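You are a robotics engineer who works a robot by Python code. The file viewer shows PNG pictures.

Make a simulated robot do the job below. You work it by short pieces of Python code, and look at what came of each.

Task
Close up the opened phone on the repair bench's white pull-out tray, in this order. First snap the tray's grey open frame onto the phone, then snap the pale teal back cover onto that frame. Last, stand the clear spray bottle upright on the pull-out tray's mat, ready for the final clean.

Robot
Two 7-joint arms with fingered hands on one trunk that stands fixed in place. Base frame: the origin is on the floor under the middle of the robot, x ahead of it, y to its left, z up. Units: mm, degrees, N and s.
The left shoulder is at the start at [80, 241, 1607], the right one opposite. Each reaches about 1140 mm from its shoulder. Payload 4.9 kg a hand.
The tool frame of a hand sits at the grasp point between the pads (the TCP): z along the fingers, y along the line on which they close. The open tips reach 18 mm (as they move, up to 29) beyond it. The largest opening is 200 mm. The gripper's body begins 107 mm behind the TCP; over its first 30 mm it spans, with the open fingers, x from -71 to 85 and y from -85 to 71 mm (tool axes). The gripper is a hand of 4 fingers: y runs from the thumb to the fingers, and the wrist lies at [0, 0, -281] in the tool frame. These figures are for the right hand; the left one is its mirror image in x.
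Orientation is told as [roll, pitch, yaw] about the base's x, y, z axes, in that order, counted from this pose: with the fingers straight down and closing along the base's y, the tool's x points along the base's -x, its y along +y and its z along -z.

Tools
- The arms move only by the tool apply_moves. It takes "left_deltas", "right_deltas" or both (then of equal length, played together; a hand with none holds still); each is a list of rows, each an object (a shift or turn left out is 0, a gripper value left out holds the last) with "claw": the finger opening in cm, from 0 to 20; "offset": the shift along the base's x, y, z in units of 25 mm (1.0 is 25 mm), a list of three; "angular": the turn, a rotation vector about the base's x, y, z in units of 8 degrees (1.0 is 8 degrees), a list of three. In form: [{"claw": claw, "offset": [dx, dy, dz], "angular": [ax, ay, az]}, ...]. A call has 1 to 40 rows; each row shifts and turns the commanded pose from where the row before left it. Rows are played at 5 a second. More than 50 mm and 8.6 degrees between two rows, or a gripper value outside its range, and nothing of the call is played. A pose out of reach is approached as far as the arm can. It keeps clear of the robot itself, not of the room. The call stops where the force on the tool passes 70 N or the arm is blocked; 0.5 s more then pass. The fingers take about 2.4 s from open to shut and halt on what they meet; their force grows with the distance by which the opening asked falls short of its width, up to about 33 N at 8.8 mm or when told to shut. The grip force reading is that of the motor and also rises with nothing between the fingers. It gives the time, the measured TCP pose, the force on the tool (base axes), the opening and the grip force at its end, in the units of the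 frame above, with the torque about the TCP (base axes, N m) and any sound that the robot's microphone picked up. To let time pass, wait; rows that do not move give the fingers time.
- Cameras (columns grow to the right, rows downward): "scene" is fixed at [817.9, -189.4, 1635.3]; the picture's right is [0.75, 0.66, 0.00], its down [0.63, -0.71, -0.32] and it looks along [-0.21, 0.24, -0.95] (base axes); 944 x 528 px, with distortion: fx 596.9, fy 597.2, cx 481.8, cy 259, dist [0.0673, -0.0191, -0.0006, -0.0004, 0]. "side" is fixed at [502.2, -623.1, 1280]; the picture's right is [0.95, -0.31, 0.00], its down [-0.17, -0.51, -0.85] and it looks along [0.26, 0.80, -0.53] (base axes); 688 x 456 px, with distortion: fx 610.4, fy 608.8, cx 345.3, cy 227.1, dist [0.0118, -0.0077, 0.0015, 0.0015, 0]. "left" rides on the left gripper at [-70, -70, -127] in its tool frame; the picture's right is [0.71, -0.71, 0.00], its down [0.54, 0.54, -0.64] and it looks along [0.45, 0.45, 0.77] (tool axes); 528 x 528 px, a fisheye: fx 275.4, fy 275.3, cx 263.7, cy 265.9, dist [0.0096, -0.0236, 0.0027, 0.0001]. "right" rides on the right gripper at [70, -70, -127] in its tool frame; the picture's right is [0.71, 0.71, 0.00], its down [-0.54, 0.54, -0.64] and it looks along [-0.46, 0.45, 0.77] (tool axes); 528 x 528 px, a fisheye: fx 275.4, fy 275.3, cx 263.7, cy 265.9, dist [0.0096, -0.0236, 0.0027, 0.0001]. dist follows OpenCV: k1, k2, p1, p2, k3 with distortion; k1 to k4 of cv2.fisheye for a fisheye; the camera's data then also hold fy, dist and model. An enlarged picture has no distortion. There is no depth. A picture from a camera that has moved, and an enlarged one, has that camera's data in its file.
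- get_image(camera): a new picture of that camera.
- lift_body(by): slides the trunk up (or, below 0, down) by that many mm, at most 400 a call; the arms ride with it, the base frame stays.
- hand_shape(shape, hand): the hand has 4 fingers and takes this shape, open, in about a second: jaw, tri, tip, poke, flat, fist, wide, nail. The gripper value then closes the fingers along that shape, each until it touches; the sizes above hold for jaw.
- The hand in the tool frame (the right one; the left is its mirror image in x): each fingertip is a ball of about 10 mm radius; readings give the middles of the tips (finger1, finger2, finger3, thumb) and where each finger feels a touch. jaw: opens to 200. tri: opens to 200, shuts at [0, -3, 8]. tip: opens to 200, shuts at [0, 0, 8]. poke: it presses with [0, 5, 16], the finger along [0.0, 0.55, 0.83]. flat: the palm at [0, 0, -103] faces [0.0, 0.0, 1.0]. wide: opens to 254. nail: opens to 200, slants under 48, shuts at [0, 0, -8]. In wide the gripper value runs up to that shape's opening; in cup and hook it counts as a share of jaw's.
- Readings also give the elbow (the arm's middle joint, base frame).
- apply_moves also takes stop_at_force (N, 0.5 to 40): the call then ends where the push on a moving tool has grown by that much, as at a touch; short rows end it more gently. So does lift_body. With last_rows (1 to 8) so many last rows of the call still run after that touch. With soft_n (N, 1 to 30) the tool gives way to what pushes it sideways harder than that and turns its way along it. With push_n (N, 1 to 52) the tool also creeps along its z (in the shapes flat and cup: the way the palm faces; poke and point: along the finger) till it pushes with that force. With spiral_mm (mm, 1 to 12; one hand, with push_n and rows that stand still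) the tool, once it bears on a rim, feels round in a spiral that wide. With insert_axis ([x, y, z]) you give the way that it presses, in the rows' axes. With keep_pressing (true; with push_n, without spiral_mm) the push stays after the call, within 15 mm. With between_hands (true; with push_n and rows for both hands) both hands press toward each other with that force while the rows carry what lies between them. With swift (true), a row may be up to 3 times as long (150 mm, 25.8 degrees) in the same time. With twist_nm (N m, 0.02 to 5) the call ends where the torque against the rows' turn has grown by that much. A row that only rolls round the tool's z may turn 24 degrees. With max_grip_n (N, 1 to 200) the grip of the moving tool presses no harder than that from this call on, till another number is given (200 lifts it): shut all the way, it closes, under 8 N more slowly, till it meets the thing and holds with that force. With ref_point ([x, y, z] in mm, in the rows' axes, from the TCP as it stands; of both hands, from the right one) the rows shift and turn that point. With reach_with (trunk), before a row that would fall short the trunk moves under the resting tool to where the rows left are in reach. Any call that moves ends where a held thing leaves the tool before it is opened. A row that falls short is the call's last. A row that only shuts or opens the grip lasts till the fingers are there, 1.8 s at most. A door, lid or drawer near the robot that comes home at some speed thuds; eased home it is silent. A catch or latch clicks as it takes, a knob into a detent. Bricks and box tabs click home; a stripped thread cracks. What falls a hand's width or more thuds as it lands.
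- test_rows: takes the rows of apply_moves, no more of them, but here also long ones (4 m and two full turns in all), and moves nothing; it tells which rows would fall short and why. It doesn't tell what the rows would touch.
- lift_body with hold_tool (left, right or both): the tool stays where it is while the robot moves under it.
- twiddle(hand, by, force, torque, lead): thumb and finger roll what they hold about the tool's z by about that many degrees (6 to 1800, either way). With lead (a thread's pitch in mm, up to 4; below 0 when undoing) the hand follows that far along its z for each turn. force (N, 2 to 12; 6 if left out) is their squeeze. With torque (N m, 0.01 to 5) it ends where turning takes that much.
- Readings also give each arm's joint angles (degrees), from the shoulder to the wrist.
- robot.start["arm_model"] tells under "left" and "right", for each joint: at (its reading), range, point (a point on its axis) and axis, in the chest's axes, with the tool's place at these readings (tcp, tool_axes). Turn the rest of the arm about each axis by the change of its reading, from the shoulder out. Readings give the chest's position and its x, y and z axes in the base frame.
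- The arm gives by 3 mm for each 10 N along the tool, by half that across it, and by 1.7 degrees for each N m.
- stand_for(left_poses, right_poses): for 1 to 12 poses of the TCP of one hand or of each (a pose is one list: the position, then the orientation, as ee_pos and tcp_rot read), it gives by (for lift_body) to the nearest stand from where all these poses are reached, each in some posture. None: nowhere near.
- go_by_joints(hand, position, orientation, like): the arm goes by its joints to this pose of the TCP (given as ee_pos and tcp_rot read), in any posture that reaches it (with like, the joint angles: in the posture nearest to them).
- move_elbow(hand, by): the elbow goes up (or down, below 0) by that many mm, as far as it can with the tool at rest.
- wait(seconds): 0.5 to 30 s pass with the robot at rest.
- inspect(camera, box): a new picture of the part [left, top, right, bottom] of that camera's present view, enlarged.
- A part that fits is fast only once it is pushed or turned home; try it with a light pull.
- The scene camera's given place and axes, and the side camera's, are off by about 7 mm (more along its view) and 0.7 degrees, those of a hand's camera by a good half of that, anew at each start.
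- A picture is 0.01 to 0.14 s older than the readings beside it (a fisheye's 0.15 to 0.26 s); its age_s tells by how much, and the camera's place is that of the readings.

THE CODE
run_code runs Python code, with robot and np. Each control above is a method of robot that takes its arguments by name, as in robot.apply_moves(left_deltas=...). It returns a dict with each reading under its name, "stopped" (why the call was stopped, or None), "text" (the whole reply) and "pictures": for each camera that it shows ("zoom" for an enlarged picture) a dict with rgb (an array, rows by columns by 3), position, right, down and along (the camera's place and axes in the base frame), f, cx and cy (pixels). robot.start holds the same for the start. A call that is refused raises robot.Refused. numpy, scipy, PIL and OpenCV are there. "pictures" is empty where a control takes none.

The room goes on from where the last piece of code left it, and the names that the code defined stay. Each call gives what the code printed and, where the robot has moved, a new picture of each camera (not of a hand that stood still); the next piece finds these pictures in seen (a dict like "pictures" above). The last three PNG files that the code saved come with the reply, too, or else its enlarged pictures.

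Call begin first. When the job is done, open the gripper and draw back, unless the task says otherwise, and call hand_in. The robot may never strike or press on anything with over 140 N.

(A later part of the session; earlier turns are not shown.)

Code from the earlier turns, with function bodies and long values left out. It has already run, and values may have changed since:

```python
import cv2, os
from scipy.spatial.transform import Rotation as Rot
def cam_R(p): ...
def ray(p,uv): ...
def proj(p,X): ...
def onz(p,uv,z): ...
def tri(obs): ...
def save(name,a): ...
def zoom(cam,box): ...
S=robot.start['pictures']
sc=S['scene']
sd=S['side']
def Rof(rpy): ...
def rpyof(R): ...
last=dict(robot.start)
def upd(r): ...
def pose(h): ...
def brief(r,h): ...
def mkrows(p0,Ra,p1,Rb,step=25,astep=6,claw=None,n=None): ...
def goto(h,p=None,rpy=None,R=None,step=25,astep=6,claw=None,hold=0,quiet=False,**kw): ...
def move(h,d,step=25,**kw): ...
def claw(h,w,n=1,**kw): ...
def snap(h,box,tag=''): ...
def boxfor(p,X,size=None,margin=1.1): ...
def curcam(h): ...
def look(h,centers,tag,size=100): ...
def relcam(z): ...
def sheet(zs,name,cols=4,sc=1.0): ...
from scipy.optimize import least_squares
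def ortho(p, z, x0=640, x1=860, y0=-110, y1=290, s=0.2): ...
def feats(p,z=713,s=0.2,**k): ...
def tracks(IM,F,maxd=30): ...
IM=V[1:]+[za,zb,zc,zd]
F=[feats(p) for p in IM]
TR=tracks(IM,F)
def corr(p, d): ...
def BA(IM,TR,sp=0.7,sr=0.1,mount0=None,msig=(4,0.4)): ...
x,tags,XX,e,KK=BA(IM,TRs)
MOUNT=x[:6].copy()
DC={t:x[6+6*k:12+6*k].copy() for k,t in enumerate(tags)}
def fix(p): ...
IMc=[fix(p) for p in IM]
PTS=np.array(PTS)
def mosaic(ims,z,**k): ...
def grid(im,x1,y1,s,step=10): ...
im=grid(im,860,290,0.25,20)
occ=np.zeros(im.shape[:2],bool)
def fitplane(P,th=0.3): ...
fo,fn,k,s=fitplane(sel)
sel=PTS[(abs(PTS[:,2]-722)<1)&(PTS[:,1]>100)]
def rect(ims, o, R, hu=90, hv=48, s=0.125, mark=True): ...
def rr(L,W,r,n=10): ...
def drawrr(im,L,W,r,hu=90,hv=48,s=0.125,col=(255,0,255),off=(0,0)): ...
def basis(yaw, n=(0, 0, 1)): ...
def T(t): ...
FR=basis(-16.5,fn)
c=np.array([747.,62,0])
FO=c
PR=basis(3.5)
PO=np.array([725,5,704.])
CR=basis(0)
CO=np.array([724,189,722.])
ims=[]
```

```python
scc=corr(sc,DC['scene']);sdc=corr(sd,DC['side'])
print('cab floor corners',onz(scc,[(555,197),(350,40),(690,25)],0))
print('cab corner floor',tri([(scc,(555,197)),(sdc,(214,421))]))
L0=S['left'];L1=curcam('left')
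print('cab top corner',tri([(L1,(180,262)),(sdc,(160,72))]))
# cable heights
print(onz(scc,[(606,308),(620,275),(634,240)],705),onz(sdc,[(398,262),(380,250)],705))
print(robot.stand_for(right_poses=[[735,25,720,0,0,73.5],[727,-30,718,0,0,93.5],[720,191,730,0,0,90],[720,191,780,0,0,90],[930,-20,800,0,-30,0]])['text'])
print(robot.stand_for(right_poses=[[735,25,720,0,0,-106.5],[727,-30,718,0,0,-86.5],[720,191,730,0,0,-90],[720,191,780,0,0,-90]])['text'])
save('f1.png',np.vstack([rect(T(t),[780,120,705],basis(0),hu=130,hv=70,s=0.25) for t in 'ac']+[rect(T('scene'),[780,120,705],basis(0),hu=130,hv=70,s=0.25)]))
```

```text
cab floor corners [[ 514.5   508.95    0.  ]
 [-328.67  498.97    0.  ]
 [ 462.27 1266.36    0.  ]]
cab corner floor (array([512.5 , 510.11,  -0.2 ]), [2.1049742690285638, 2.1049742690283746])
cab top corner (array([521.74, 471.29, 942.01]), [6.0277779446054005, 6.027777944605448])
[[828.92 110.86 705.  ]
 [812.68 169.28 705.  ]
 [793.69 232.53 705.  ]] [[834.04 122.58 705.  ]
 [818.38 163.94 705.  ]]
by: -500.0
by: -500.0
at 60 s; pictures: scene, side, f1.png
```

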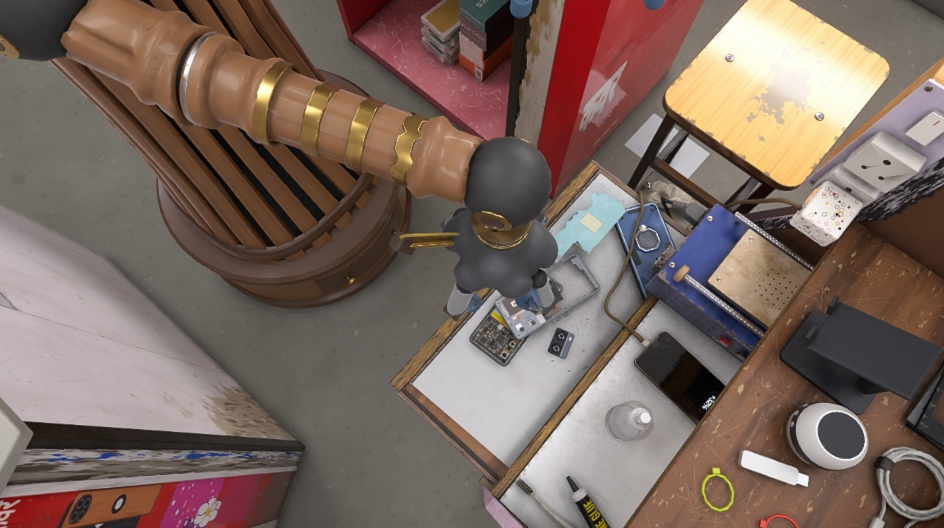

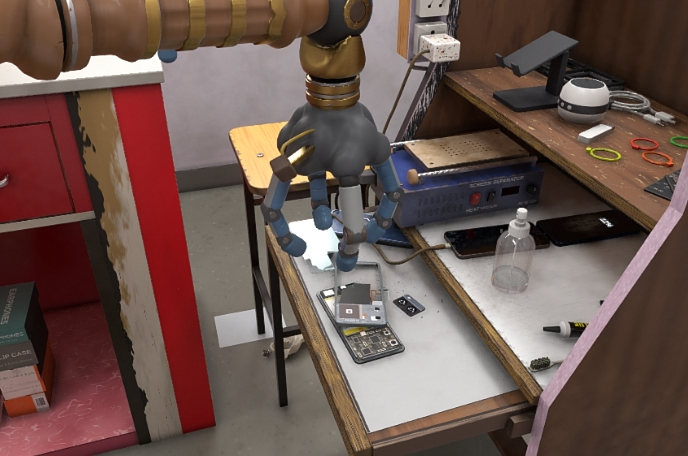

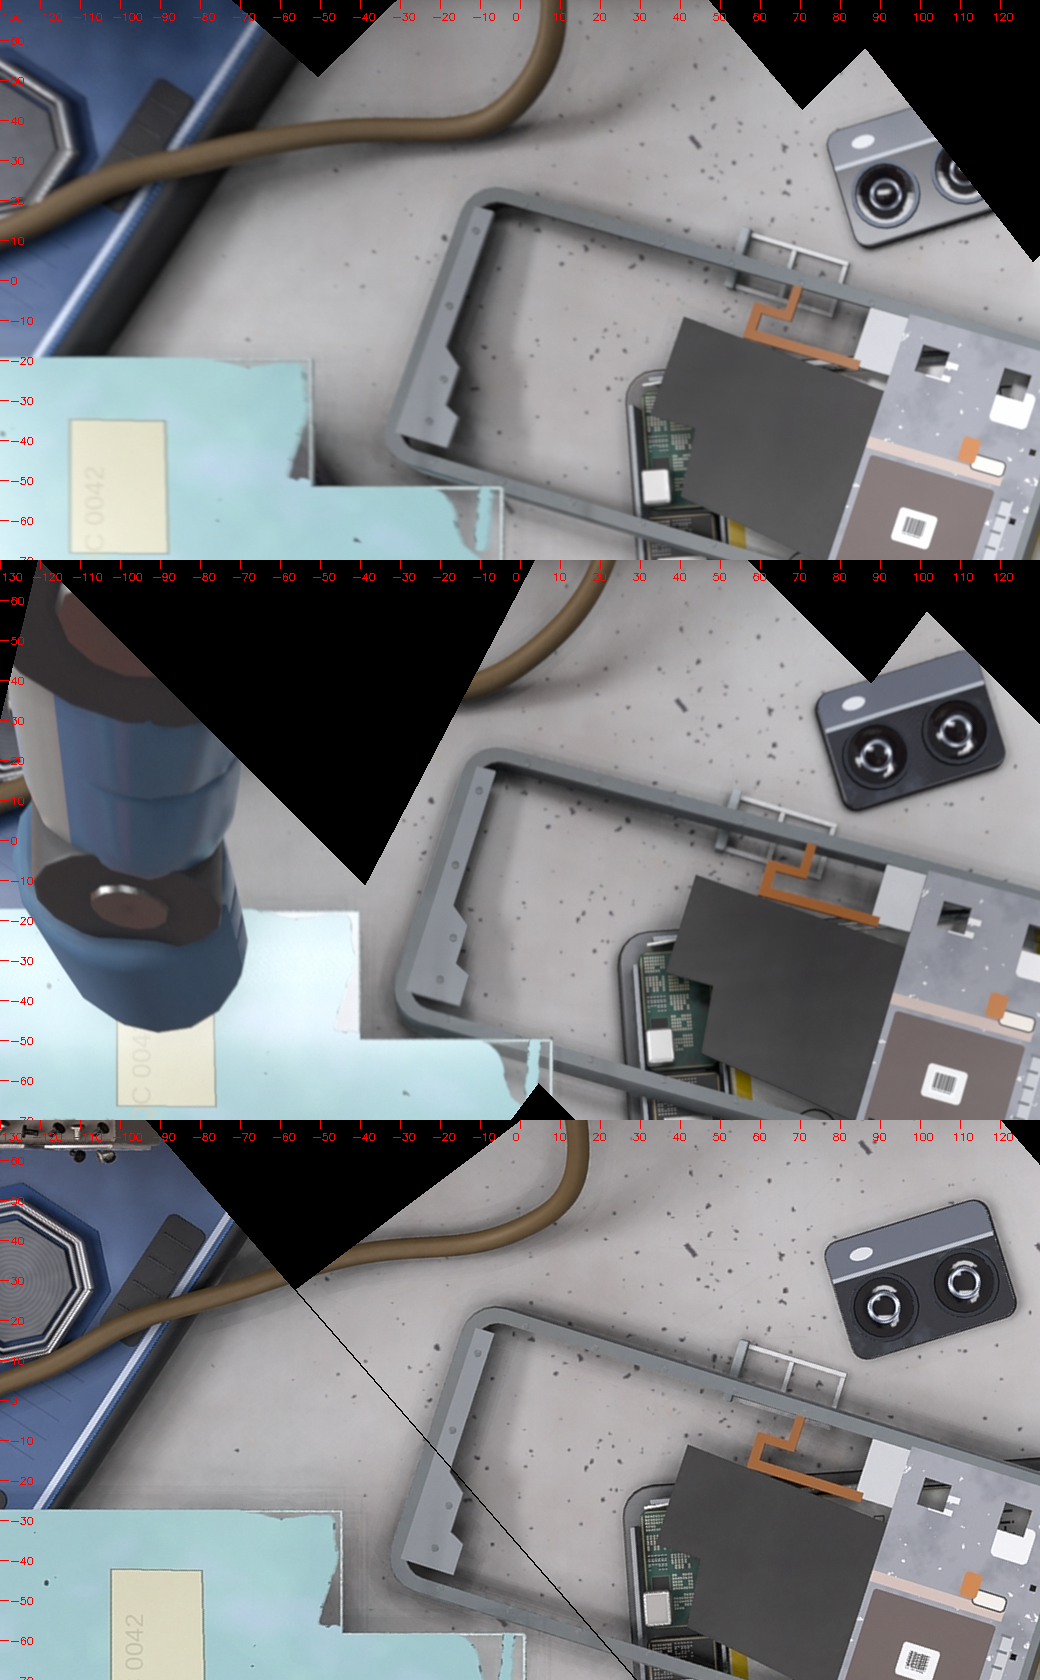

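```python
r=goto('left',[500,230,930],[0,0,0],claw=60);print(r['left_joint angles'],r['left_elbow'])
r=goto('left',[430,240,880],[0,0,0]);print(r['left_joint angles'],r['left_elbow'])
```

```text
t 62.9 stop None pos [497.9, 231.7, 930.3] rot [-0.1, 0.0, 0.0] F [-0.2, -0.8, 1.5] M [0.02, -0.02, 0.0] w 63.6 gf 0.0
   | left joints allow a turn about the tool's z of: [250.0, -20.0]
[-77.4, 42.7, 115.8, 108.3, -37.6, -87.1, 46.2] [182.0, -33.5, 1265.6]
t 64.2 stop None pos [428.6, 238.8, 881.1] rot [-0.1, -0.1, 0.0] F [-0.1, 0.0, -0.7] M [0.02, 0.0, 0.01] w 60.5 gf 0.1
   | left joints allow a turn about the tool's z of: [230.0, -30.0]
[-85.5, 42.6, 129.0, 109.8, -32.0, -81.1, 43.1] [133.6, -38.7, 1261.8]
at 64 s; pictures: scene, left, side
```

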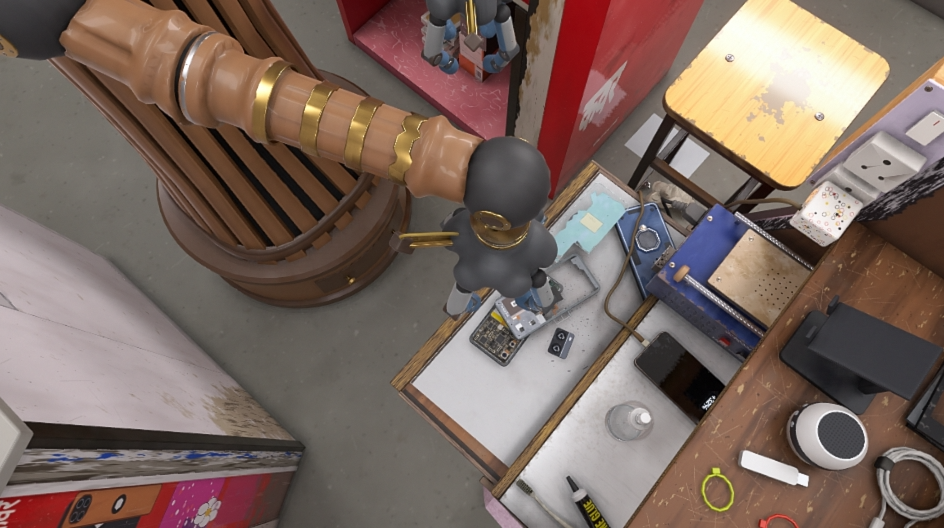

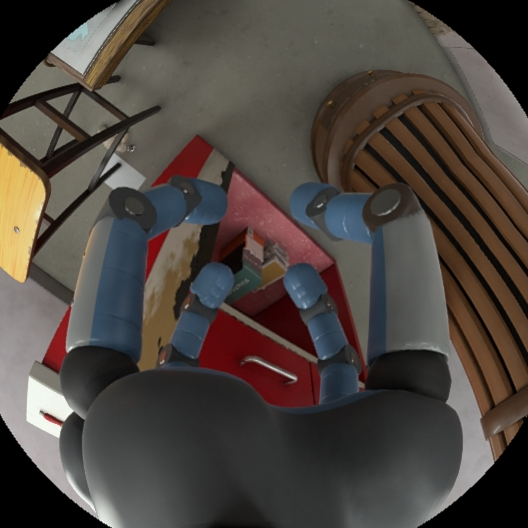

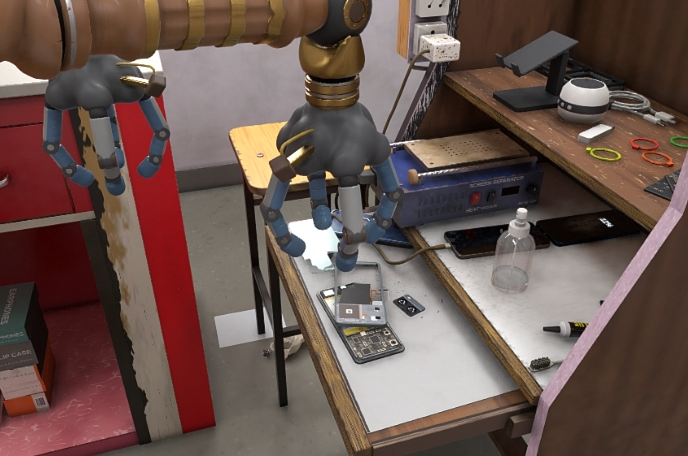

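```python
r=upd(robot.move_elbow(hand='left',by=-120));brief(r,'left');print(r['left_joint angles'],r['left_elbow'])
if abs(r['left_elbow'][1]-240)<120:
    r=upd(robot.lift_body(by=-200,hold_tool='right'));print(r['text'])
```

```text
t 65.5 stop None pos [430.2, 239.5, 879.8] rot [0.0, 0.0, 0.0] F [-0.3, 0.7, -0.5] M [-0.03, -0.01, 0.01] w 60.5 gf 0.1
   | left hand out of reach, approached as far as the arm can: row 1
[-103.7, 29.6, 130.6, 109.8, -22.1, -89.3, 59.3] [62.2, 42.0, 1205.7]
at 66 s; pictures: scene, side
```

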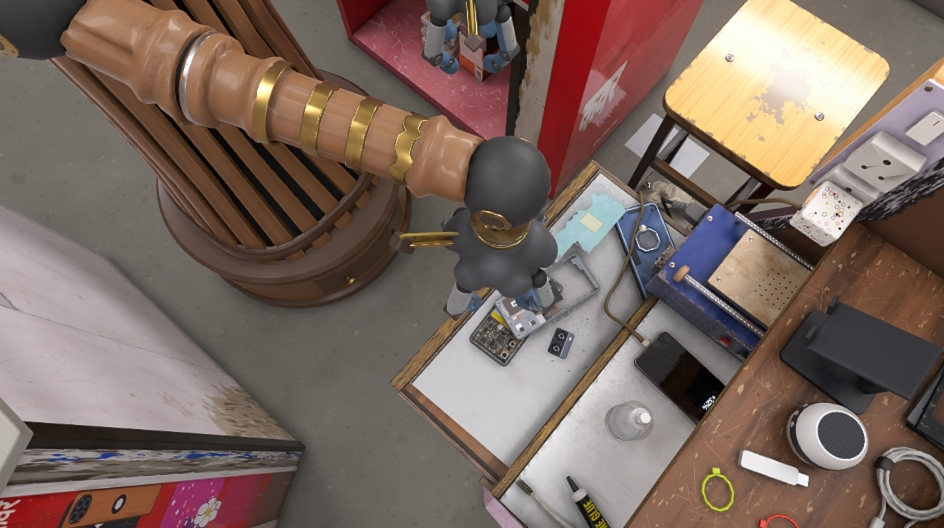

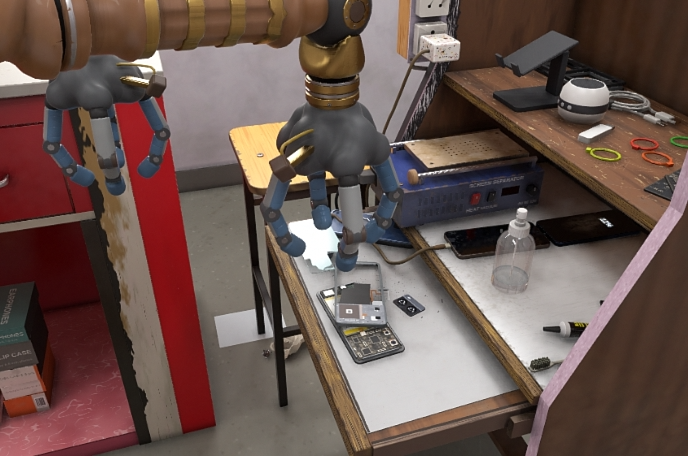

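```python
def FK(h,q,full=False):
    m=robot.start['arm_model'][h];Tm=np.eye(4);pts=[]
    for a,p,q0,qq in zip(m['axis'],m['point'],m['at'],q):
        pts.append(Tm[:3,:3]@p+Tm[:3,3])
        R=Rot.from_rotvec(np.array(a)/np.linalg.norm(a)*(qq-q0),degrees=True).as_matrix();A=np.eye(4);A[:3,:3]=R;A[:3,3]=p-R@p;Tm=Tm@A
    C=np.array(last['chest axes']).T;c=np.array(last['chest position'])
    p=C@(Tm[:3,:3]@m['tcp']+Tm[:3,3])+c;R=C@Tm[:3,:3]@np.array(m['tool_axes']).T
    return (p,R,np.array(pts)@C.T+c) if full else (p,R)
print(FK('right',last['right_joint angles'])[0],last['right_ee_pos'])
qa=np.array(last['left_joint angles']);qb=np.array([-2.2,-2,-0.8,100,0,-98,93])
for s in np.linspace(0,1,9):
    p,R,P=FK('left',qa+(qb-qa)*s,True);print(p,rpyof(R),P[3])
```

```text
[684.88   0.81 863.2 ] [687.4, -0.6, 862.7]
[426.98 240.92 881.4 ] [ 0.16 -0.17  0.01] [  63.55   42.88 1203.86]
[523.91 243.16 928.67] [-0.81 -7.6   1.73] [ 114.41   63.25 1195.52]
[593.3  255.12 972.2 ] [ -0.58 -12.99   2.42] [ 152.39   93.66 1188.4 ]
[ 635.56  268.8  1002.22] [  0.51 -16.07   2.18] [ 175.78  129.49 1181.94]
[ 652.88  278.96 1012.75] [  1.93 -16.72   1.4 ] [ 184.27  166.08 1175.83]
[ 647.52  282.24 1002.36] [  3.03 -15.03   0.56] [ 178.84  198.99 1170.  ]
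[621.48 275.68 974.08] [  3.26 -11.35   0.03] [ 161.64  224.31 1164.68]
[577.3  255.79 934.67] [ 2.28 -6.15 -0.09] [ 135.85  238.91 1160.31]
[519.44 218.77 893.26] [-0.06  0.    0.  ] [ 105.48  240.72 1157.52]
at 66 s; pictures: none, as the robot has not moved
```

```python
r=upd(robot.go_by_joints(hand='left',position=[490,230,880],orientation=[0,0,0],like=qb.tolist()));brief(r,'left');print(r['left_joint angles'],r['left_elbow'])
if abs(r['left_elbow'][1]-240)<120:
    r=upd(robot.lift_body(by=-200,hold_tool='right'));print(r['text'])
```

```text
t 74.0 stop None pos [490.2, 230.6, 880.4] rot [0.0, -0.1, -0.2] F [0.7, -0.7, -0.5] M [-0.01, 0.05, -0.01] w 60.5 gf 0.0
[-4.2, -6.4, 2.2, 102.8, 0.1, -96.1, 91.9] [70.4, 244.2, 1157.5]
t: 77.6
left_ee_pos: [489.4, 230.3, 679.1]
left_tcp_rot: [0.0, 0.0, -0.2]
left_ft_force: [-0.2, 0.2, 0.8]
left_moment: [-0.01, 0.02, -0.02]
left_gripper_width: 60.5
left_finger_force: 0.2
left_shape: jaw
left_fingertips: [[-38.9, 0.2, 8.1], [-0.2, 39.4, 8.1], [38.7, -0.1, 7.5], [-0.5, -40.2, 7.4]]
left_joint angles: [-1.7, -6.4, 0.0, 102.8, -0.1, -96.1, 91.5]
left_elbow: [71.6, 241.7, 958.9]
right_ee_pos: [689.0, -0.4, 862.2]
right_tcp_rot: [0.0, 0.1, 0.0]
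right_ft_force: [-0.3, -0.3, -0.5]
right_moment: [0.02, -0.01, 0.04]
right_gripper_width: 73.3
right_finger_force: 0.1
right_shape: jaw
right_fingertips: [[46.5, 0.6, 7.8], [0.0, 46.2, 7.5], [-46.4, -0.2, 8.7], [0.5, -46.0, 8.0]]
right_joint angles: [-17.5, 28.8, -6.0, 82.5, 3.0, -111.0, -66.1]
right_elbow: [320.8, -161.3, 1034.6]
trunk travel left (down, up): [-425.0, 415.0]
chest position: [4.1, 0.9, 1406.9]
chest axes: [[1.0, 0.0, -0.0035], [0.0, 1.0, -0.0007], [0.0035, 0.0007, 1.0]]
at 78 s; pictures: scene, left, side
```

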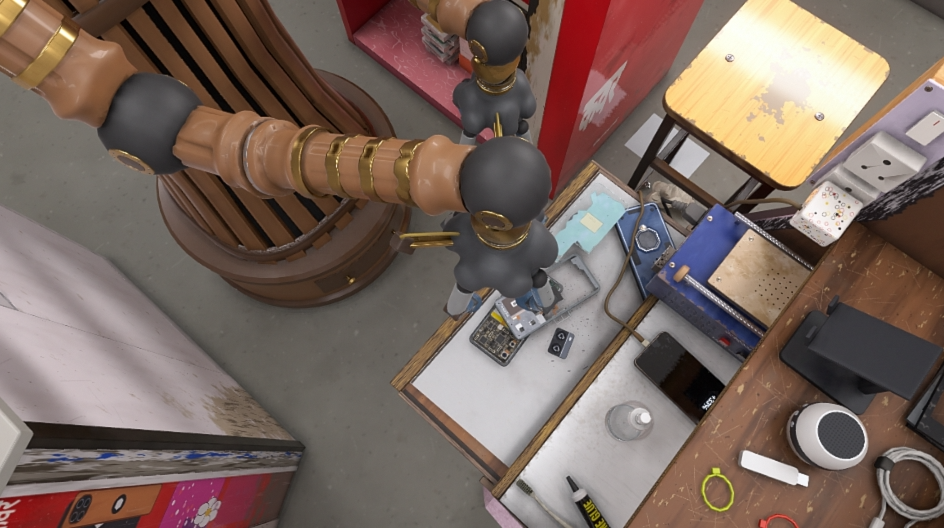

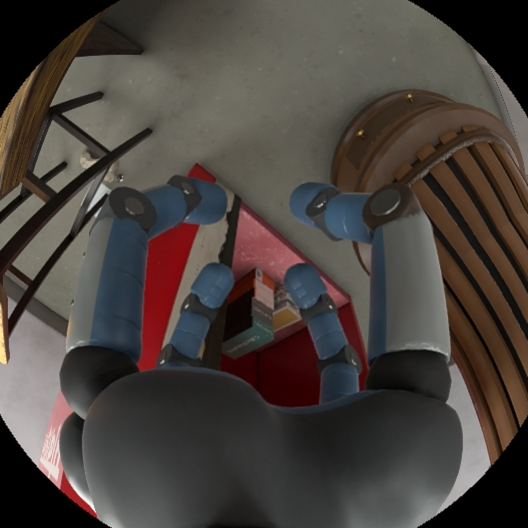

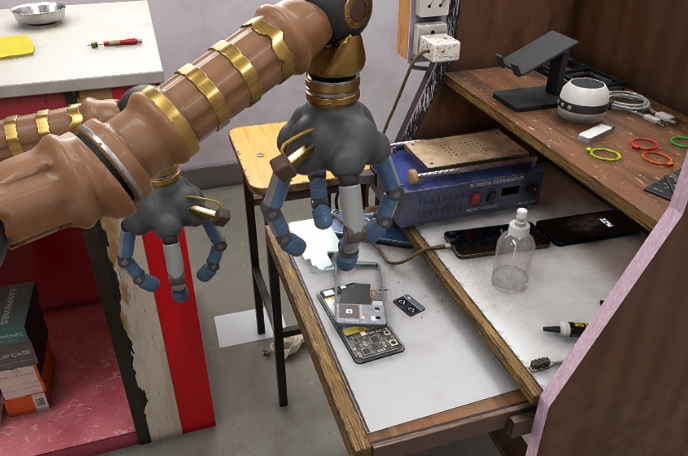

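```python
def mkDB(IM,IMc,F,TR):
    X=[];D=[];A=[]
    for t in TR:
        P,e=tri([(IMc[i],uv) for i,uv in t])
        if max(e)<0.35 and np.median(e)<0.12:
            for i,uv in t:
                for u in np.where(np.abs(F[i]['uv']-uv).sum(1)<1e-9)[0]:
                    X.append(P);D.append(F[i]['de'][u]);A.append(F[i]['ang'][u])
    return dict(X=np.array(X),de=np.array(D,np.float32),ang=np.array(A))
DB=mkDB(IM,IMc,F,TR)
def sub(db,m): return {k:v[m] for k,v in db.items()}
Xd=DB['X']
fl=(Xd-FO)@FR; pl=(Xd-PO)@PR; cl=(Xd-CO)@CR
m_frame=(abs(fl[:,2])<0.4)&(abs(fl[:,0]+2.5)<81)&(abs(fl[:,1]+.8)<37)&((fl[:,0]>33)|(Xd[:,2]>708.5))
m_phone=(Xd[:,2]>703)&(Xd[:,2]<708.3)&(abs(pl[:,0]+6.5)<81)&(abs(pl[:,1]-2.5)<37)&~m_frame
m_cover=(abs(cl[:,2])<1)&(abs(cl[:,0])<82)&(abs(cl[:,1])<40)
m_static=((abs(Xd[:,2]-699.85)<0.5)&(Xd[:,0]>745))|((Xd[:,0]<672)&(abs(Xd[:,2]-702.3)<.6))|((Xd[:,0]>775)&(Xd[:,1]>170))
print(m_frame.sum(),m_phone.sum(),m_cover.sum(),m_static.sum())
r=goto('right',[760,-125,760],[0,0,0],claw=30)
r=goto('right',[760,-125,728],[0,0,0])
r=move('right',[0,0,-16],step=1,stop_at_force=3);print(r['text'])
r=upd(robot.wait(seconds=0.5));brief(r,'right')
zt=look('right',[[722,-40,704],[790,20,700]],'touch',110)
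r=move('right',[0,0,50])
```

```text
4548 16199 402 3849
t 79.6 stop None pos [758.3, -125.7, 759.7] rot [0.0, 0.1, -0.1] F [0.3, 0.0, -0.2] M [0.02, -0.06, 0.0] w 28.7 gf 0.1
   | right joints allow a turn about the tool's z of: [270.0, -100.0]
t 80.4 stop None pos [762.0, -124.2, 728.2] rot [-0.1, 0.0, -0.1] F [0.4, 0.6, -0.1] M [-0.02, 0.01, -0.05] w 29.3 gf 0.0
   | right joints allow a turn about the tool's z of: [270.0, -100.0]
t 83.0 stop stopped in row 11 (right hand): the force on the tool changed by as much as was asked; the commanded pose now lies on the row's line, as far along as the tool got pos [762.3, -124.4, 718.9] rot [0.0, 0.0, 0.0] F [-0.6, 0.2, 0.5] M [-0.02, -0.01, 0.0] w 29.6 gf 0.2
   | right_touch: [-, [-1.5, 23.1, 20.1], -, -]
   | right joints allow a turn about the tool's z of: [270.0, -100.0]
   | stopped in row 11 (right hand): the force on the tool changed by as much as was asked; the commanded pose now lies on the row's line, as far along as the tool got
t: 83.0
left_ee_pos: [489.4, 229.9, 678.7]
left_tcp_rot: [0.0, -0.1, -0.2]
left_ft_force: [-0.2, -0.1, -0.3]
left_moment: [0.0, -0.03, -0.01]
left_gripper_width: 60.5
left_finger_force: 0.0
left_shape: jaw
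left_fingertips: [[-38.9, 0.2, 8.1], [-0.2, 39.4, 8.1], [38.7, -0.1, 7.5], [-0.5, -40.2, 7.4]]
left_joint angles: [-1.7, -6.4, 0.0, 102.7, -0.1, -96.0, 91.5]
left_elbow: [71.6, 241.7, 958.9]
right_ee_pos: [762.3, -124.4, 718.9]
right_tcp_rot: [0.0, 0.0, 0.0]
right_ft_force: [-0.6, 0.2, 0.5]
right_moment: [-0.02, -0.01, 0.0]
right_gripper_width: 29.6
right_finger_force: 0.2
right_shape: jaw
right_fingertips: [[23.8, -0.3, 7.5], [0.9, 25.3, 8.2], [-23.7, -0.1, 7.9], [-0.1, -24.0, 7.9]]
right_touch: [-, [-1.5, 23.1, 20.1], -, -]
right_joint angles: [-7.1, 32.7, -4.9, 56.2, 2.7, -88.6, -78.8]
right_elbow: [353.8, -203.0, 1053.5]
right joints allow a turn about the tool's z of: [270.0, -100.0]
trunk travel left (down, up): [-425.0, 415.0]
chest position: [6.3, 0.5, 1407.1]
chest axes: [[1.0, 0.0, -0.0036], [0.0, 1.0, -0.0003], [0.0036, 0.0003, 1.0]]
stopped in row 11 (right hand): the force on the tool changed by as much as was asked; the commanded pose now lies on the row's line, as far along as the tool got
t 83.5 stop None pos [762.3, -124.4, 718.9] rot [0.0, 0.0, 0.0] F [-0.7, -0.4, 0.7] M [0.01, 0.05, -0.01] w 29.6 gf 0.1
   | left_mean force: [0.14, 0.28, -0.15]
   | right_mean force: [-0.44, 0.33, 0.52]
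   | right_touch: [-, [-2.5, 22.8, 19.9], -, -]
t 84.3 stop None pos [761.4, -125.2, 769.6] rot [0.0, -0.1, 0.0] F [0.0, -0.2, -0.3] M [0.0, 0.01, -0.03] w 29.6 gf 0.0
   | right joints allow a turn about the tool's z of: [270.0, -100.0]
at 84 s; pictures: scene, right, side, 128_zoom.png, 129_zoom.png
```

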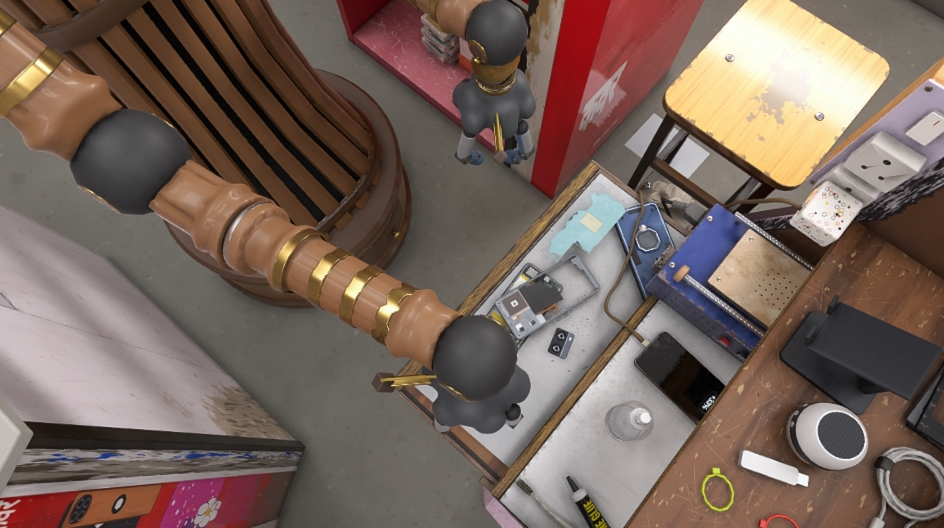

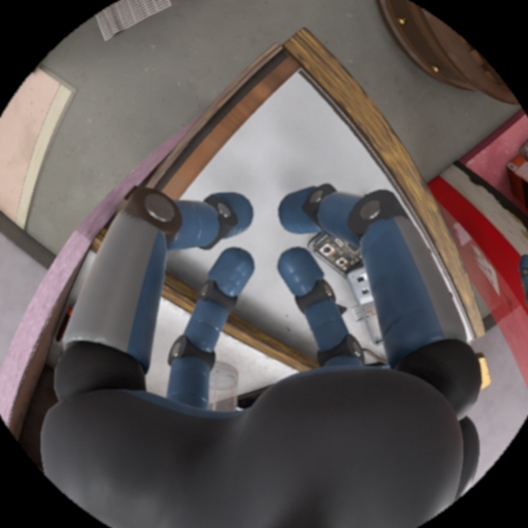

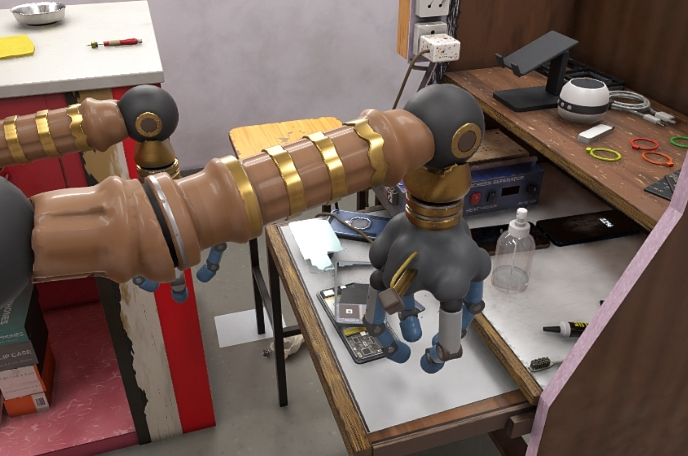

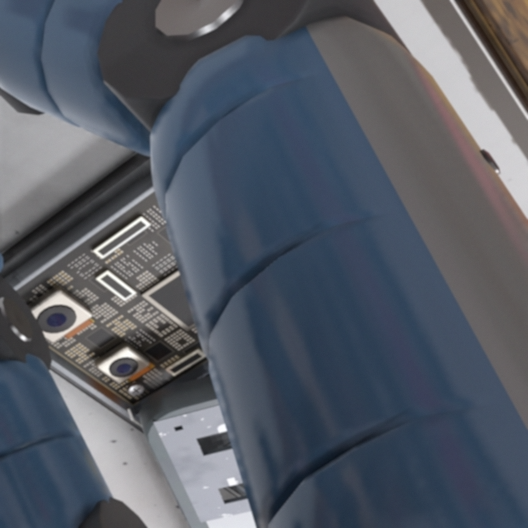

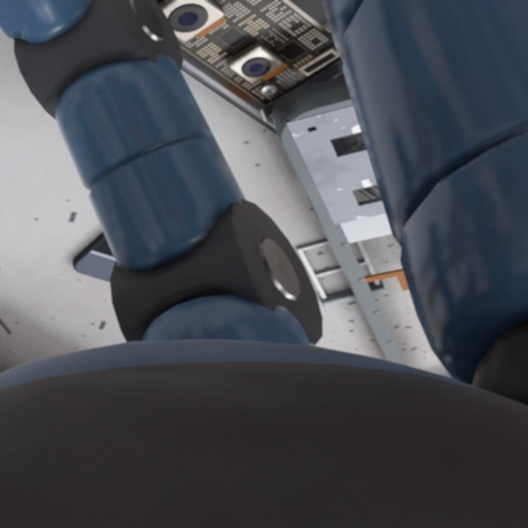

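```python
def H(R,p):
    M=np.eye(4);M[:3,:3]=R;M[:3,3]=p;return M
inv=np.linalg.inv
def camH(p): return H(cam_R(p).T,p['position'])
def withH(p,M):
    q=dict(p);q['position']=M[:3,3].copy();q['right'],q['down'],q['along']=M[:3,:3].T;return q
def ap(M,X): return np.array(X,float)@M[:3,:3].T+M[:3,3]
Rn=Rot.from_euler('xyz',[-40,0,45],degrees=True).as_matrix()
TOOLCAM=camH(corr(dict(position=np.array([69.6,-69.6,-127.2]),right=Rn[:,0],down=Rn[:,1],along=Rn[:,2]),MOUNT))
print(TOOLCAM)
HF0=H(basis(-16.8,fn),FO+FR@[-2.65,-0.9,0])
HP0=H(basis(3.9),PO+PR@[-6.5,2.3,0]);HP0[2,3]=703.6
HC0=H(basis(0),CO+CR@[-1.9,-4.5,-0.15])
print(HF0[:3,3],HP0[:3,3],HC0[:3,3])
def rectH(ims,M,dz=0,**k): return rect(ims,M[:3,3]+dz*M[:3,2],M[:3,:3],**k)
save('f1.png',np.vstack([drawrr(rectH(T(t),HF0),162,73.4,9) for t in 'cf']))
save('p1.png',np.vstack([drawrr(drawrr(rectH(T(t),HP0,3.4),162,73.4,9),159,68,1,col=(0,255,0)) for t in 'bf']))
for u in [10,30,45,55,62]:
    out=[]
    for sg in (1,-1):
        c=ap(HF0,[u,sg*(36.7+11),0]);top=ap(HF0,[u,sg*36.7,0])[2];q=ap(inv(HP0),c)
        zmin=700+11
        for hu,hv,zt_ in [(81,36.7,703.6),(79,33.7,707.3)]:
            d=np.hypot(max(abs(q[0])-hu,0),max(abs(q[1])-hv,0))
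            if d<11: zmin=max(zmin,zt_+np.sqrt(121-d*d))
        out.append((c[:2].round(1).tolist(),round(top,1),round(zmin,1)))
    print(u,out)
```

```text
[[   0.7    -0.54   -0.46   67.7 ]
 [   0.71    0.54    0.45  -69.53]
 [  -0.     -0.64    0.77 -130.37]
 [   0.      0.      0.      1.  ]]
[746.89  64.8  711.18] [726.9   11.63 703.6 ] [719.5  190.9  721.85]
10 [([789.6, 41.3], np.float64(709.7), 711), ([698.4, 69.1], np.float64(713.7), np.float64(718.3))]
30 [([783.8, 22.2], np.float64(710.7), 711), ([692.7, 50.0], np.float64(714.8), np.float64(718.3))]
45 [([779.5, 7.9], np.float64(711.5), 711), ([688.3, 35.7], np.float64(715.5), np.float64(717.8))]
55 [([776.6, -1.7], np.float64(712.0), 711), ([685.5, 26.1], np.float64(716.1), np.float64(716.1))]
62 [([774.5, -8.4], np.float64(712.4), 711), ([683.4, 19.4], np.float64(716.4), np.float64(713.4))]
at 84 s; pictures: f1.png, p1.png
```

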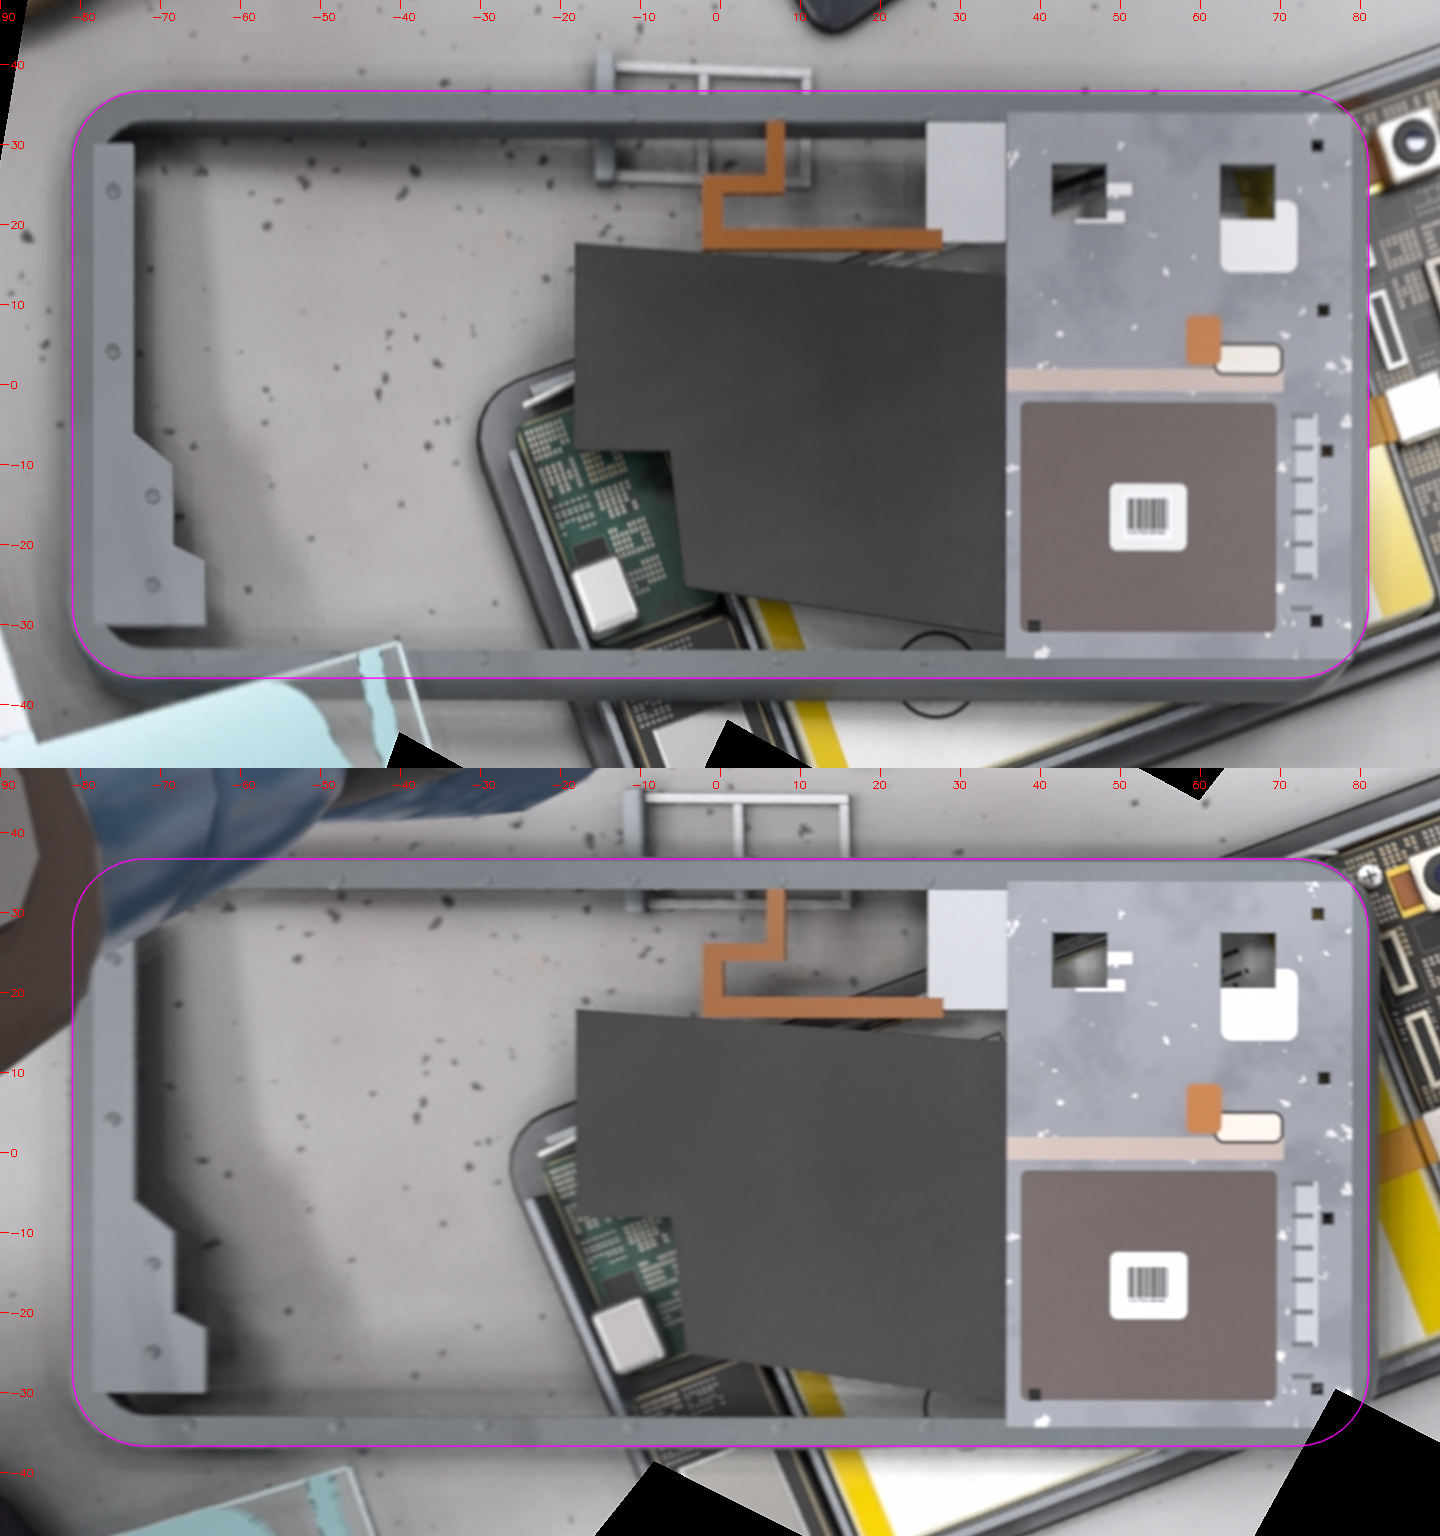

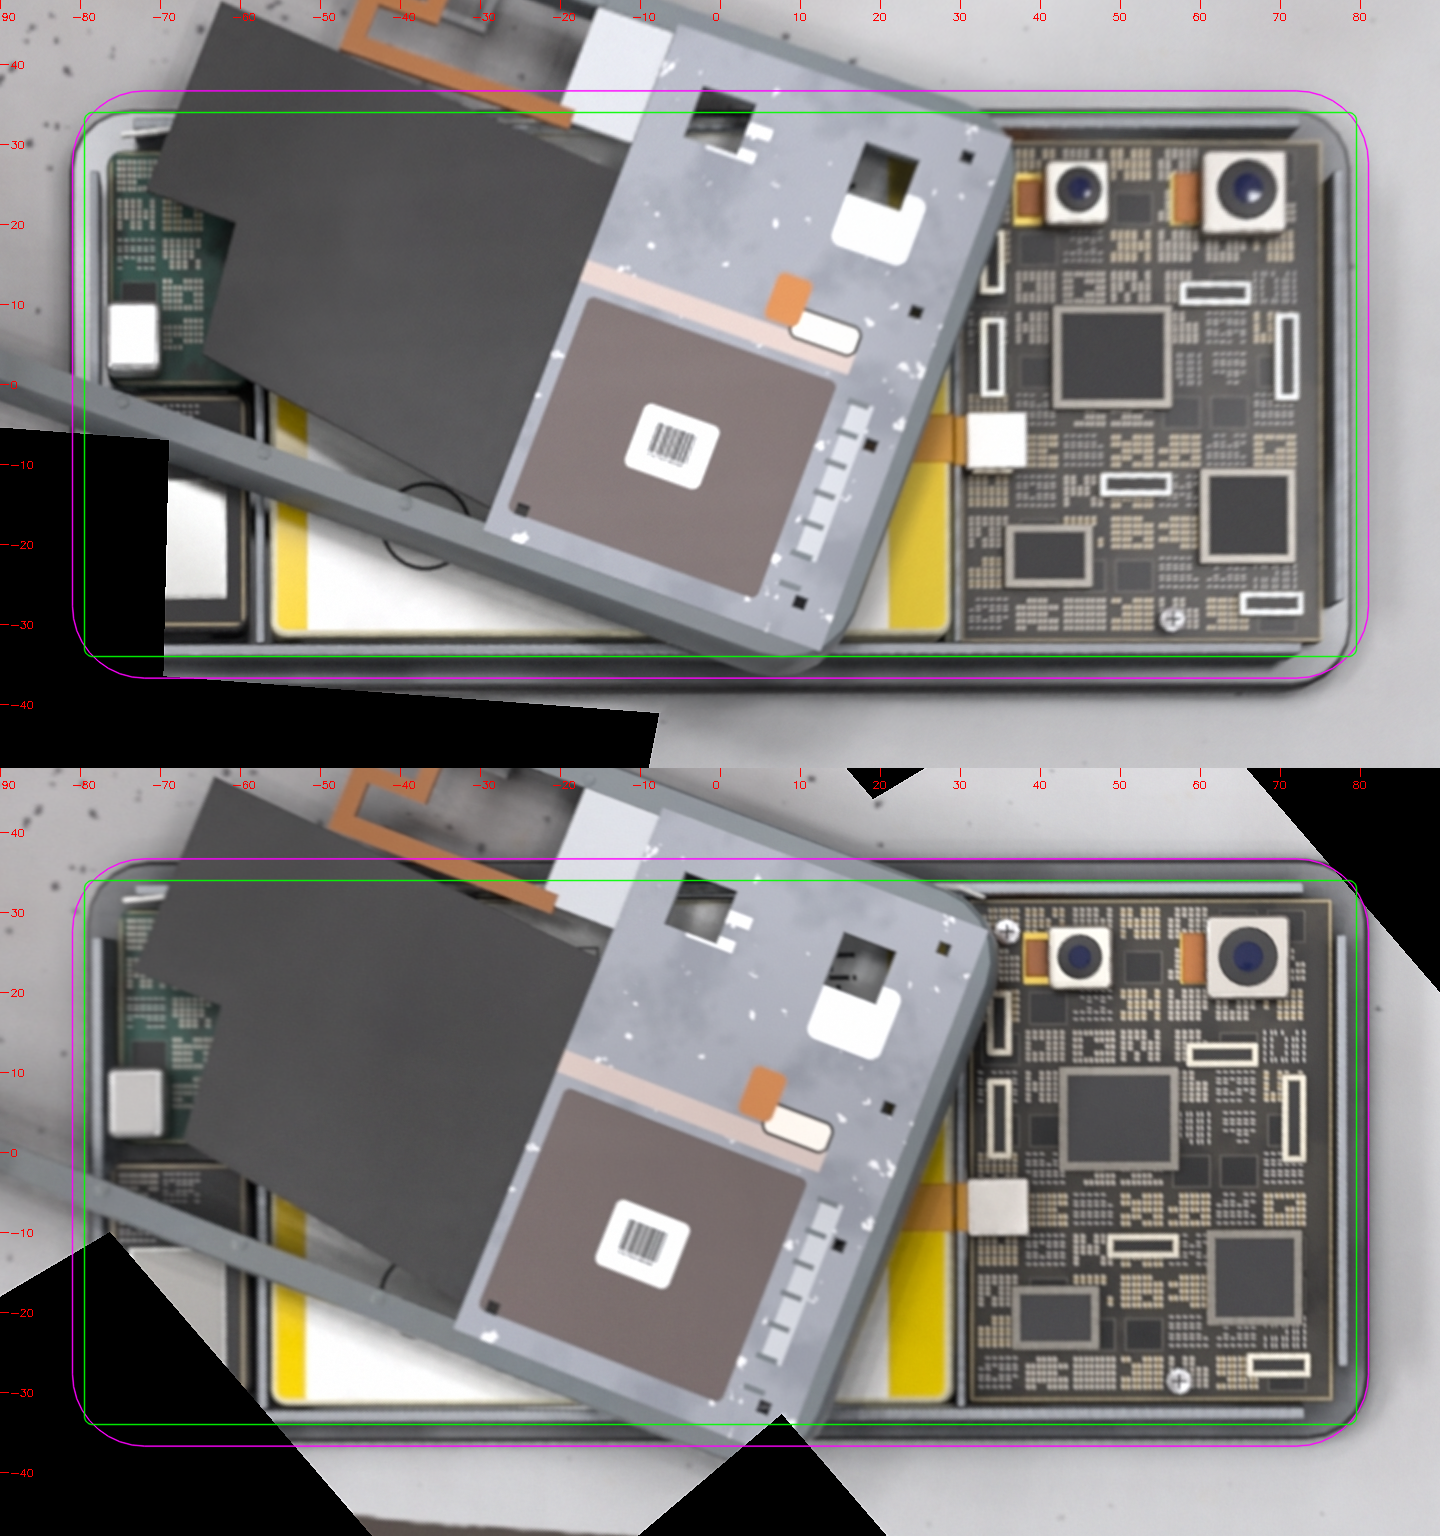

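```python
def se3(d): return H(Rot.from_rotvec(d[3:],degrees=True).as_matrix(),d[:3])
def dse3(M): return np.r_[M[:3,3],Rot.from_matrix(M[:3,:3]).as_rotvec(degrees=True)]
def locate(zs,db,Hc,gate=6,z=713,bounds={},prior=(5,2),verbose=True):
    # Hc: guess of the camera pose in the map's frame; returns the refined one
    XS=[];UV=[];II=[]
    for k,p in enumerate(zs):
        f=feats(withH(p,Hc),z=z,**bounds)
        if f is None or len(f['de'])<2: continue
        pr=proj(withH(p,Hc),db['X']);sc_=p['f']/np.linalg.norm(db['X']-Hc[:3,3],axis=1)
        for i in range(len(f['de'])):
            m=np.where((np.linalg.norm(pr-f['uv'][i],axis=1)<gate*sc_*1.3)&(abs((db['ang']-f['ang'][i]+180)%360-180)<20))[0]
            if not len(m): continue
            d=np.linalg.norm(db['de'][m]-f['de'][i],axis=1);j=d.argmin()
            o=d[np.linalg.norm(db['X'][m]-db['X'][m[j]],axis=1)>0.6]
            if d[j]<170 and (not len(o) or d[j]<0.7*o.min()):
                XS.append(db['X'][m[j]]);UV.append((f['uv'][i]-[p['cx'],p['cy']])/p['f'])
    if len(XS)<6: print('few matches',len(XS));return None
    XS=np.array(XS);N=np.c_[np.array(UV),np.ones(len(UV))];N/=np.linalg.norm(N,axis=1,keepdims=True)
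    def err(d):
        c=ap(inv(Hc@se3(d)),XS);return (c/np.linalg.norm(c,axis=1,keepdims=True)-N)*1000
    d=np.zeros(6);w=np.ones(len(XS))
    for th in [20,8,3,1.5,1,0.7,0.7]:
        s=least_squares(lambda d:np.r_[(err(d)*w[:,None]).ravel()/0.5,d/np.r_[[prior[0]]*3,[prior[1]]*3]],d);d=s.x
        e=np.linalg.norm(err(d),axis=1);w=1/(1+(e/th)**2)
    if verbose: print('  matches',len(XS),'inliers',(e<1.2).sum(),'median',np.median(e).round(2),'corr',d)
    return Hc@se3(d)
def rawcam(p): return camH(corr(p,MOUNT))
def toolH(h='right'):
    p,R=pose(h);return H(R,p)
def show(name,M): print(name,M[:3,3],rpyof(M[:3,:3]))
def rel(Ha,Hb,step=25,astep=6,hold=0,**kw):
    rows=mkrows(Ha[:3,3],Ha[:3,:3],Hb[:3,3],Hb[:3,:3],step,astep)+[{'offset':[0,0,0]}]*hold
    r=upd(robot.apply_moves(right_deltas=rows,**kw));brief(r,'right');return r
# grasp pose: tool y along the frame's v, level along u
v=HF0[:3,1];u=np.cross(v,[0,0,1.]);u/=np.linalg.norm(u)
ty=v;tx=-u;tz=np.cross(tx,ty);RG=np.c_[tx,ty,tz];print(rpyof(RG))
PG=ap(HF0,[55,0,0])-tz*8.5;HG=H(RG,PG);print(PG)
r=goto('right',[715,-20,800],[0,0,-50])
r=goto('right',PG+[0,0,70],R=RG)
r=upd(robot.hand_shape(shape='tip',hand='right'))
claw('right',84,2)
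r=goto('right',PG-tz*25,R=RG);print(r['right_joint angles'],r['right_fingertips'])
upd(robot.wait(seconds=0.5))
zs=look('right',[[730,10,714],[725,-45,704],[662,40,702],[770,90,700]],'h1',110)
dbAll=sub(DB,m_static|m_phone|m_frame)
Hc=locate(zs,dbAll,rawcam(zs[0]));Ht=Hc@inv(TOOLCAM);show('tool by camera',Ht);show('read',toolH())
sheet(zs,'sheet.png',4,0.8)
```

```text
[  -3.16    0.   -106.96]
[731.46  12.08 722.52]
t 86.4 stop None pos [715.9, -17.6, 801.3] rot [-0.2, -0.2, -49.8] F [0.5, 0.8, 0.3] M [0.02, -0.03, -0.03] w 29.6 gf 0.1
   | right joints allow a turn about the tool's z of: [210.0, -180.0]
t 89.0 stop None pos [730.8, 11.9, 790.9] rot [-3.3, 0.1, -106.8] F [-0.5, -0.6, 0.5] M [-0.01, -0.02, -0.01] w 29.6 gf 0.0
   | right joints allow a turn about the tool's z of: [150.0, -220.0]
t 92.9 stop None pos [730.8, 11.8, 790.8] rot [-3.3, 0.1, -106.8] F [0.1, -1.0, 0.8] M [0.0, 0.0, 0.03] w 84.3 gf 0.0
   | left_mean force: [0.05, -0.09, -0.1]
   | right_mean force: [0.15, -0.01, -0.18]
   | right joints allow a turn about the tool's z of: [150.0, -220.0]
t 93.8 stop None pos [733.2, 11.8, 748.3] rot [-3.2, 0.0, -107.2] F [0.1, 0.4, -0.2] M [0.01, -0.02, -0.02] w 84.1 gf 0.1
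   | right joints allow a turn about the tool's z of: [150.0, -220.0]
[-27.1, 36.3, 13.4, 54.6, -6.2, -92.6, 33.3] [[143.7, 0.4, -9.6], [-0.4, 51.3, 7.4], [-146.2, -0.3, -13.4], [0.7, -51.7, 7.7]]
  matches 1227 inliers 1178 median 0.23 corr [-0.53  0.55 -0.15  0.08  0.03  0.04]
tool by camera [732.27  12.26 747.61] [  -3.12    0.06 -107.11]
read [733.   12.  748.3] [  -3.2    0.1 -107.2]
at 94 s; pictures: scene, right, side, sheet.png
```

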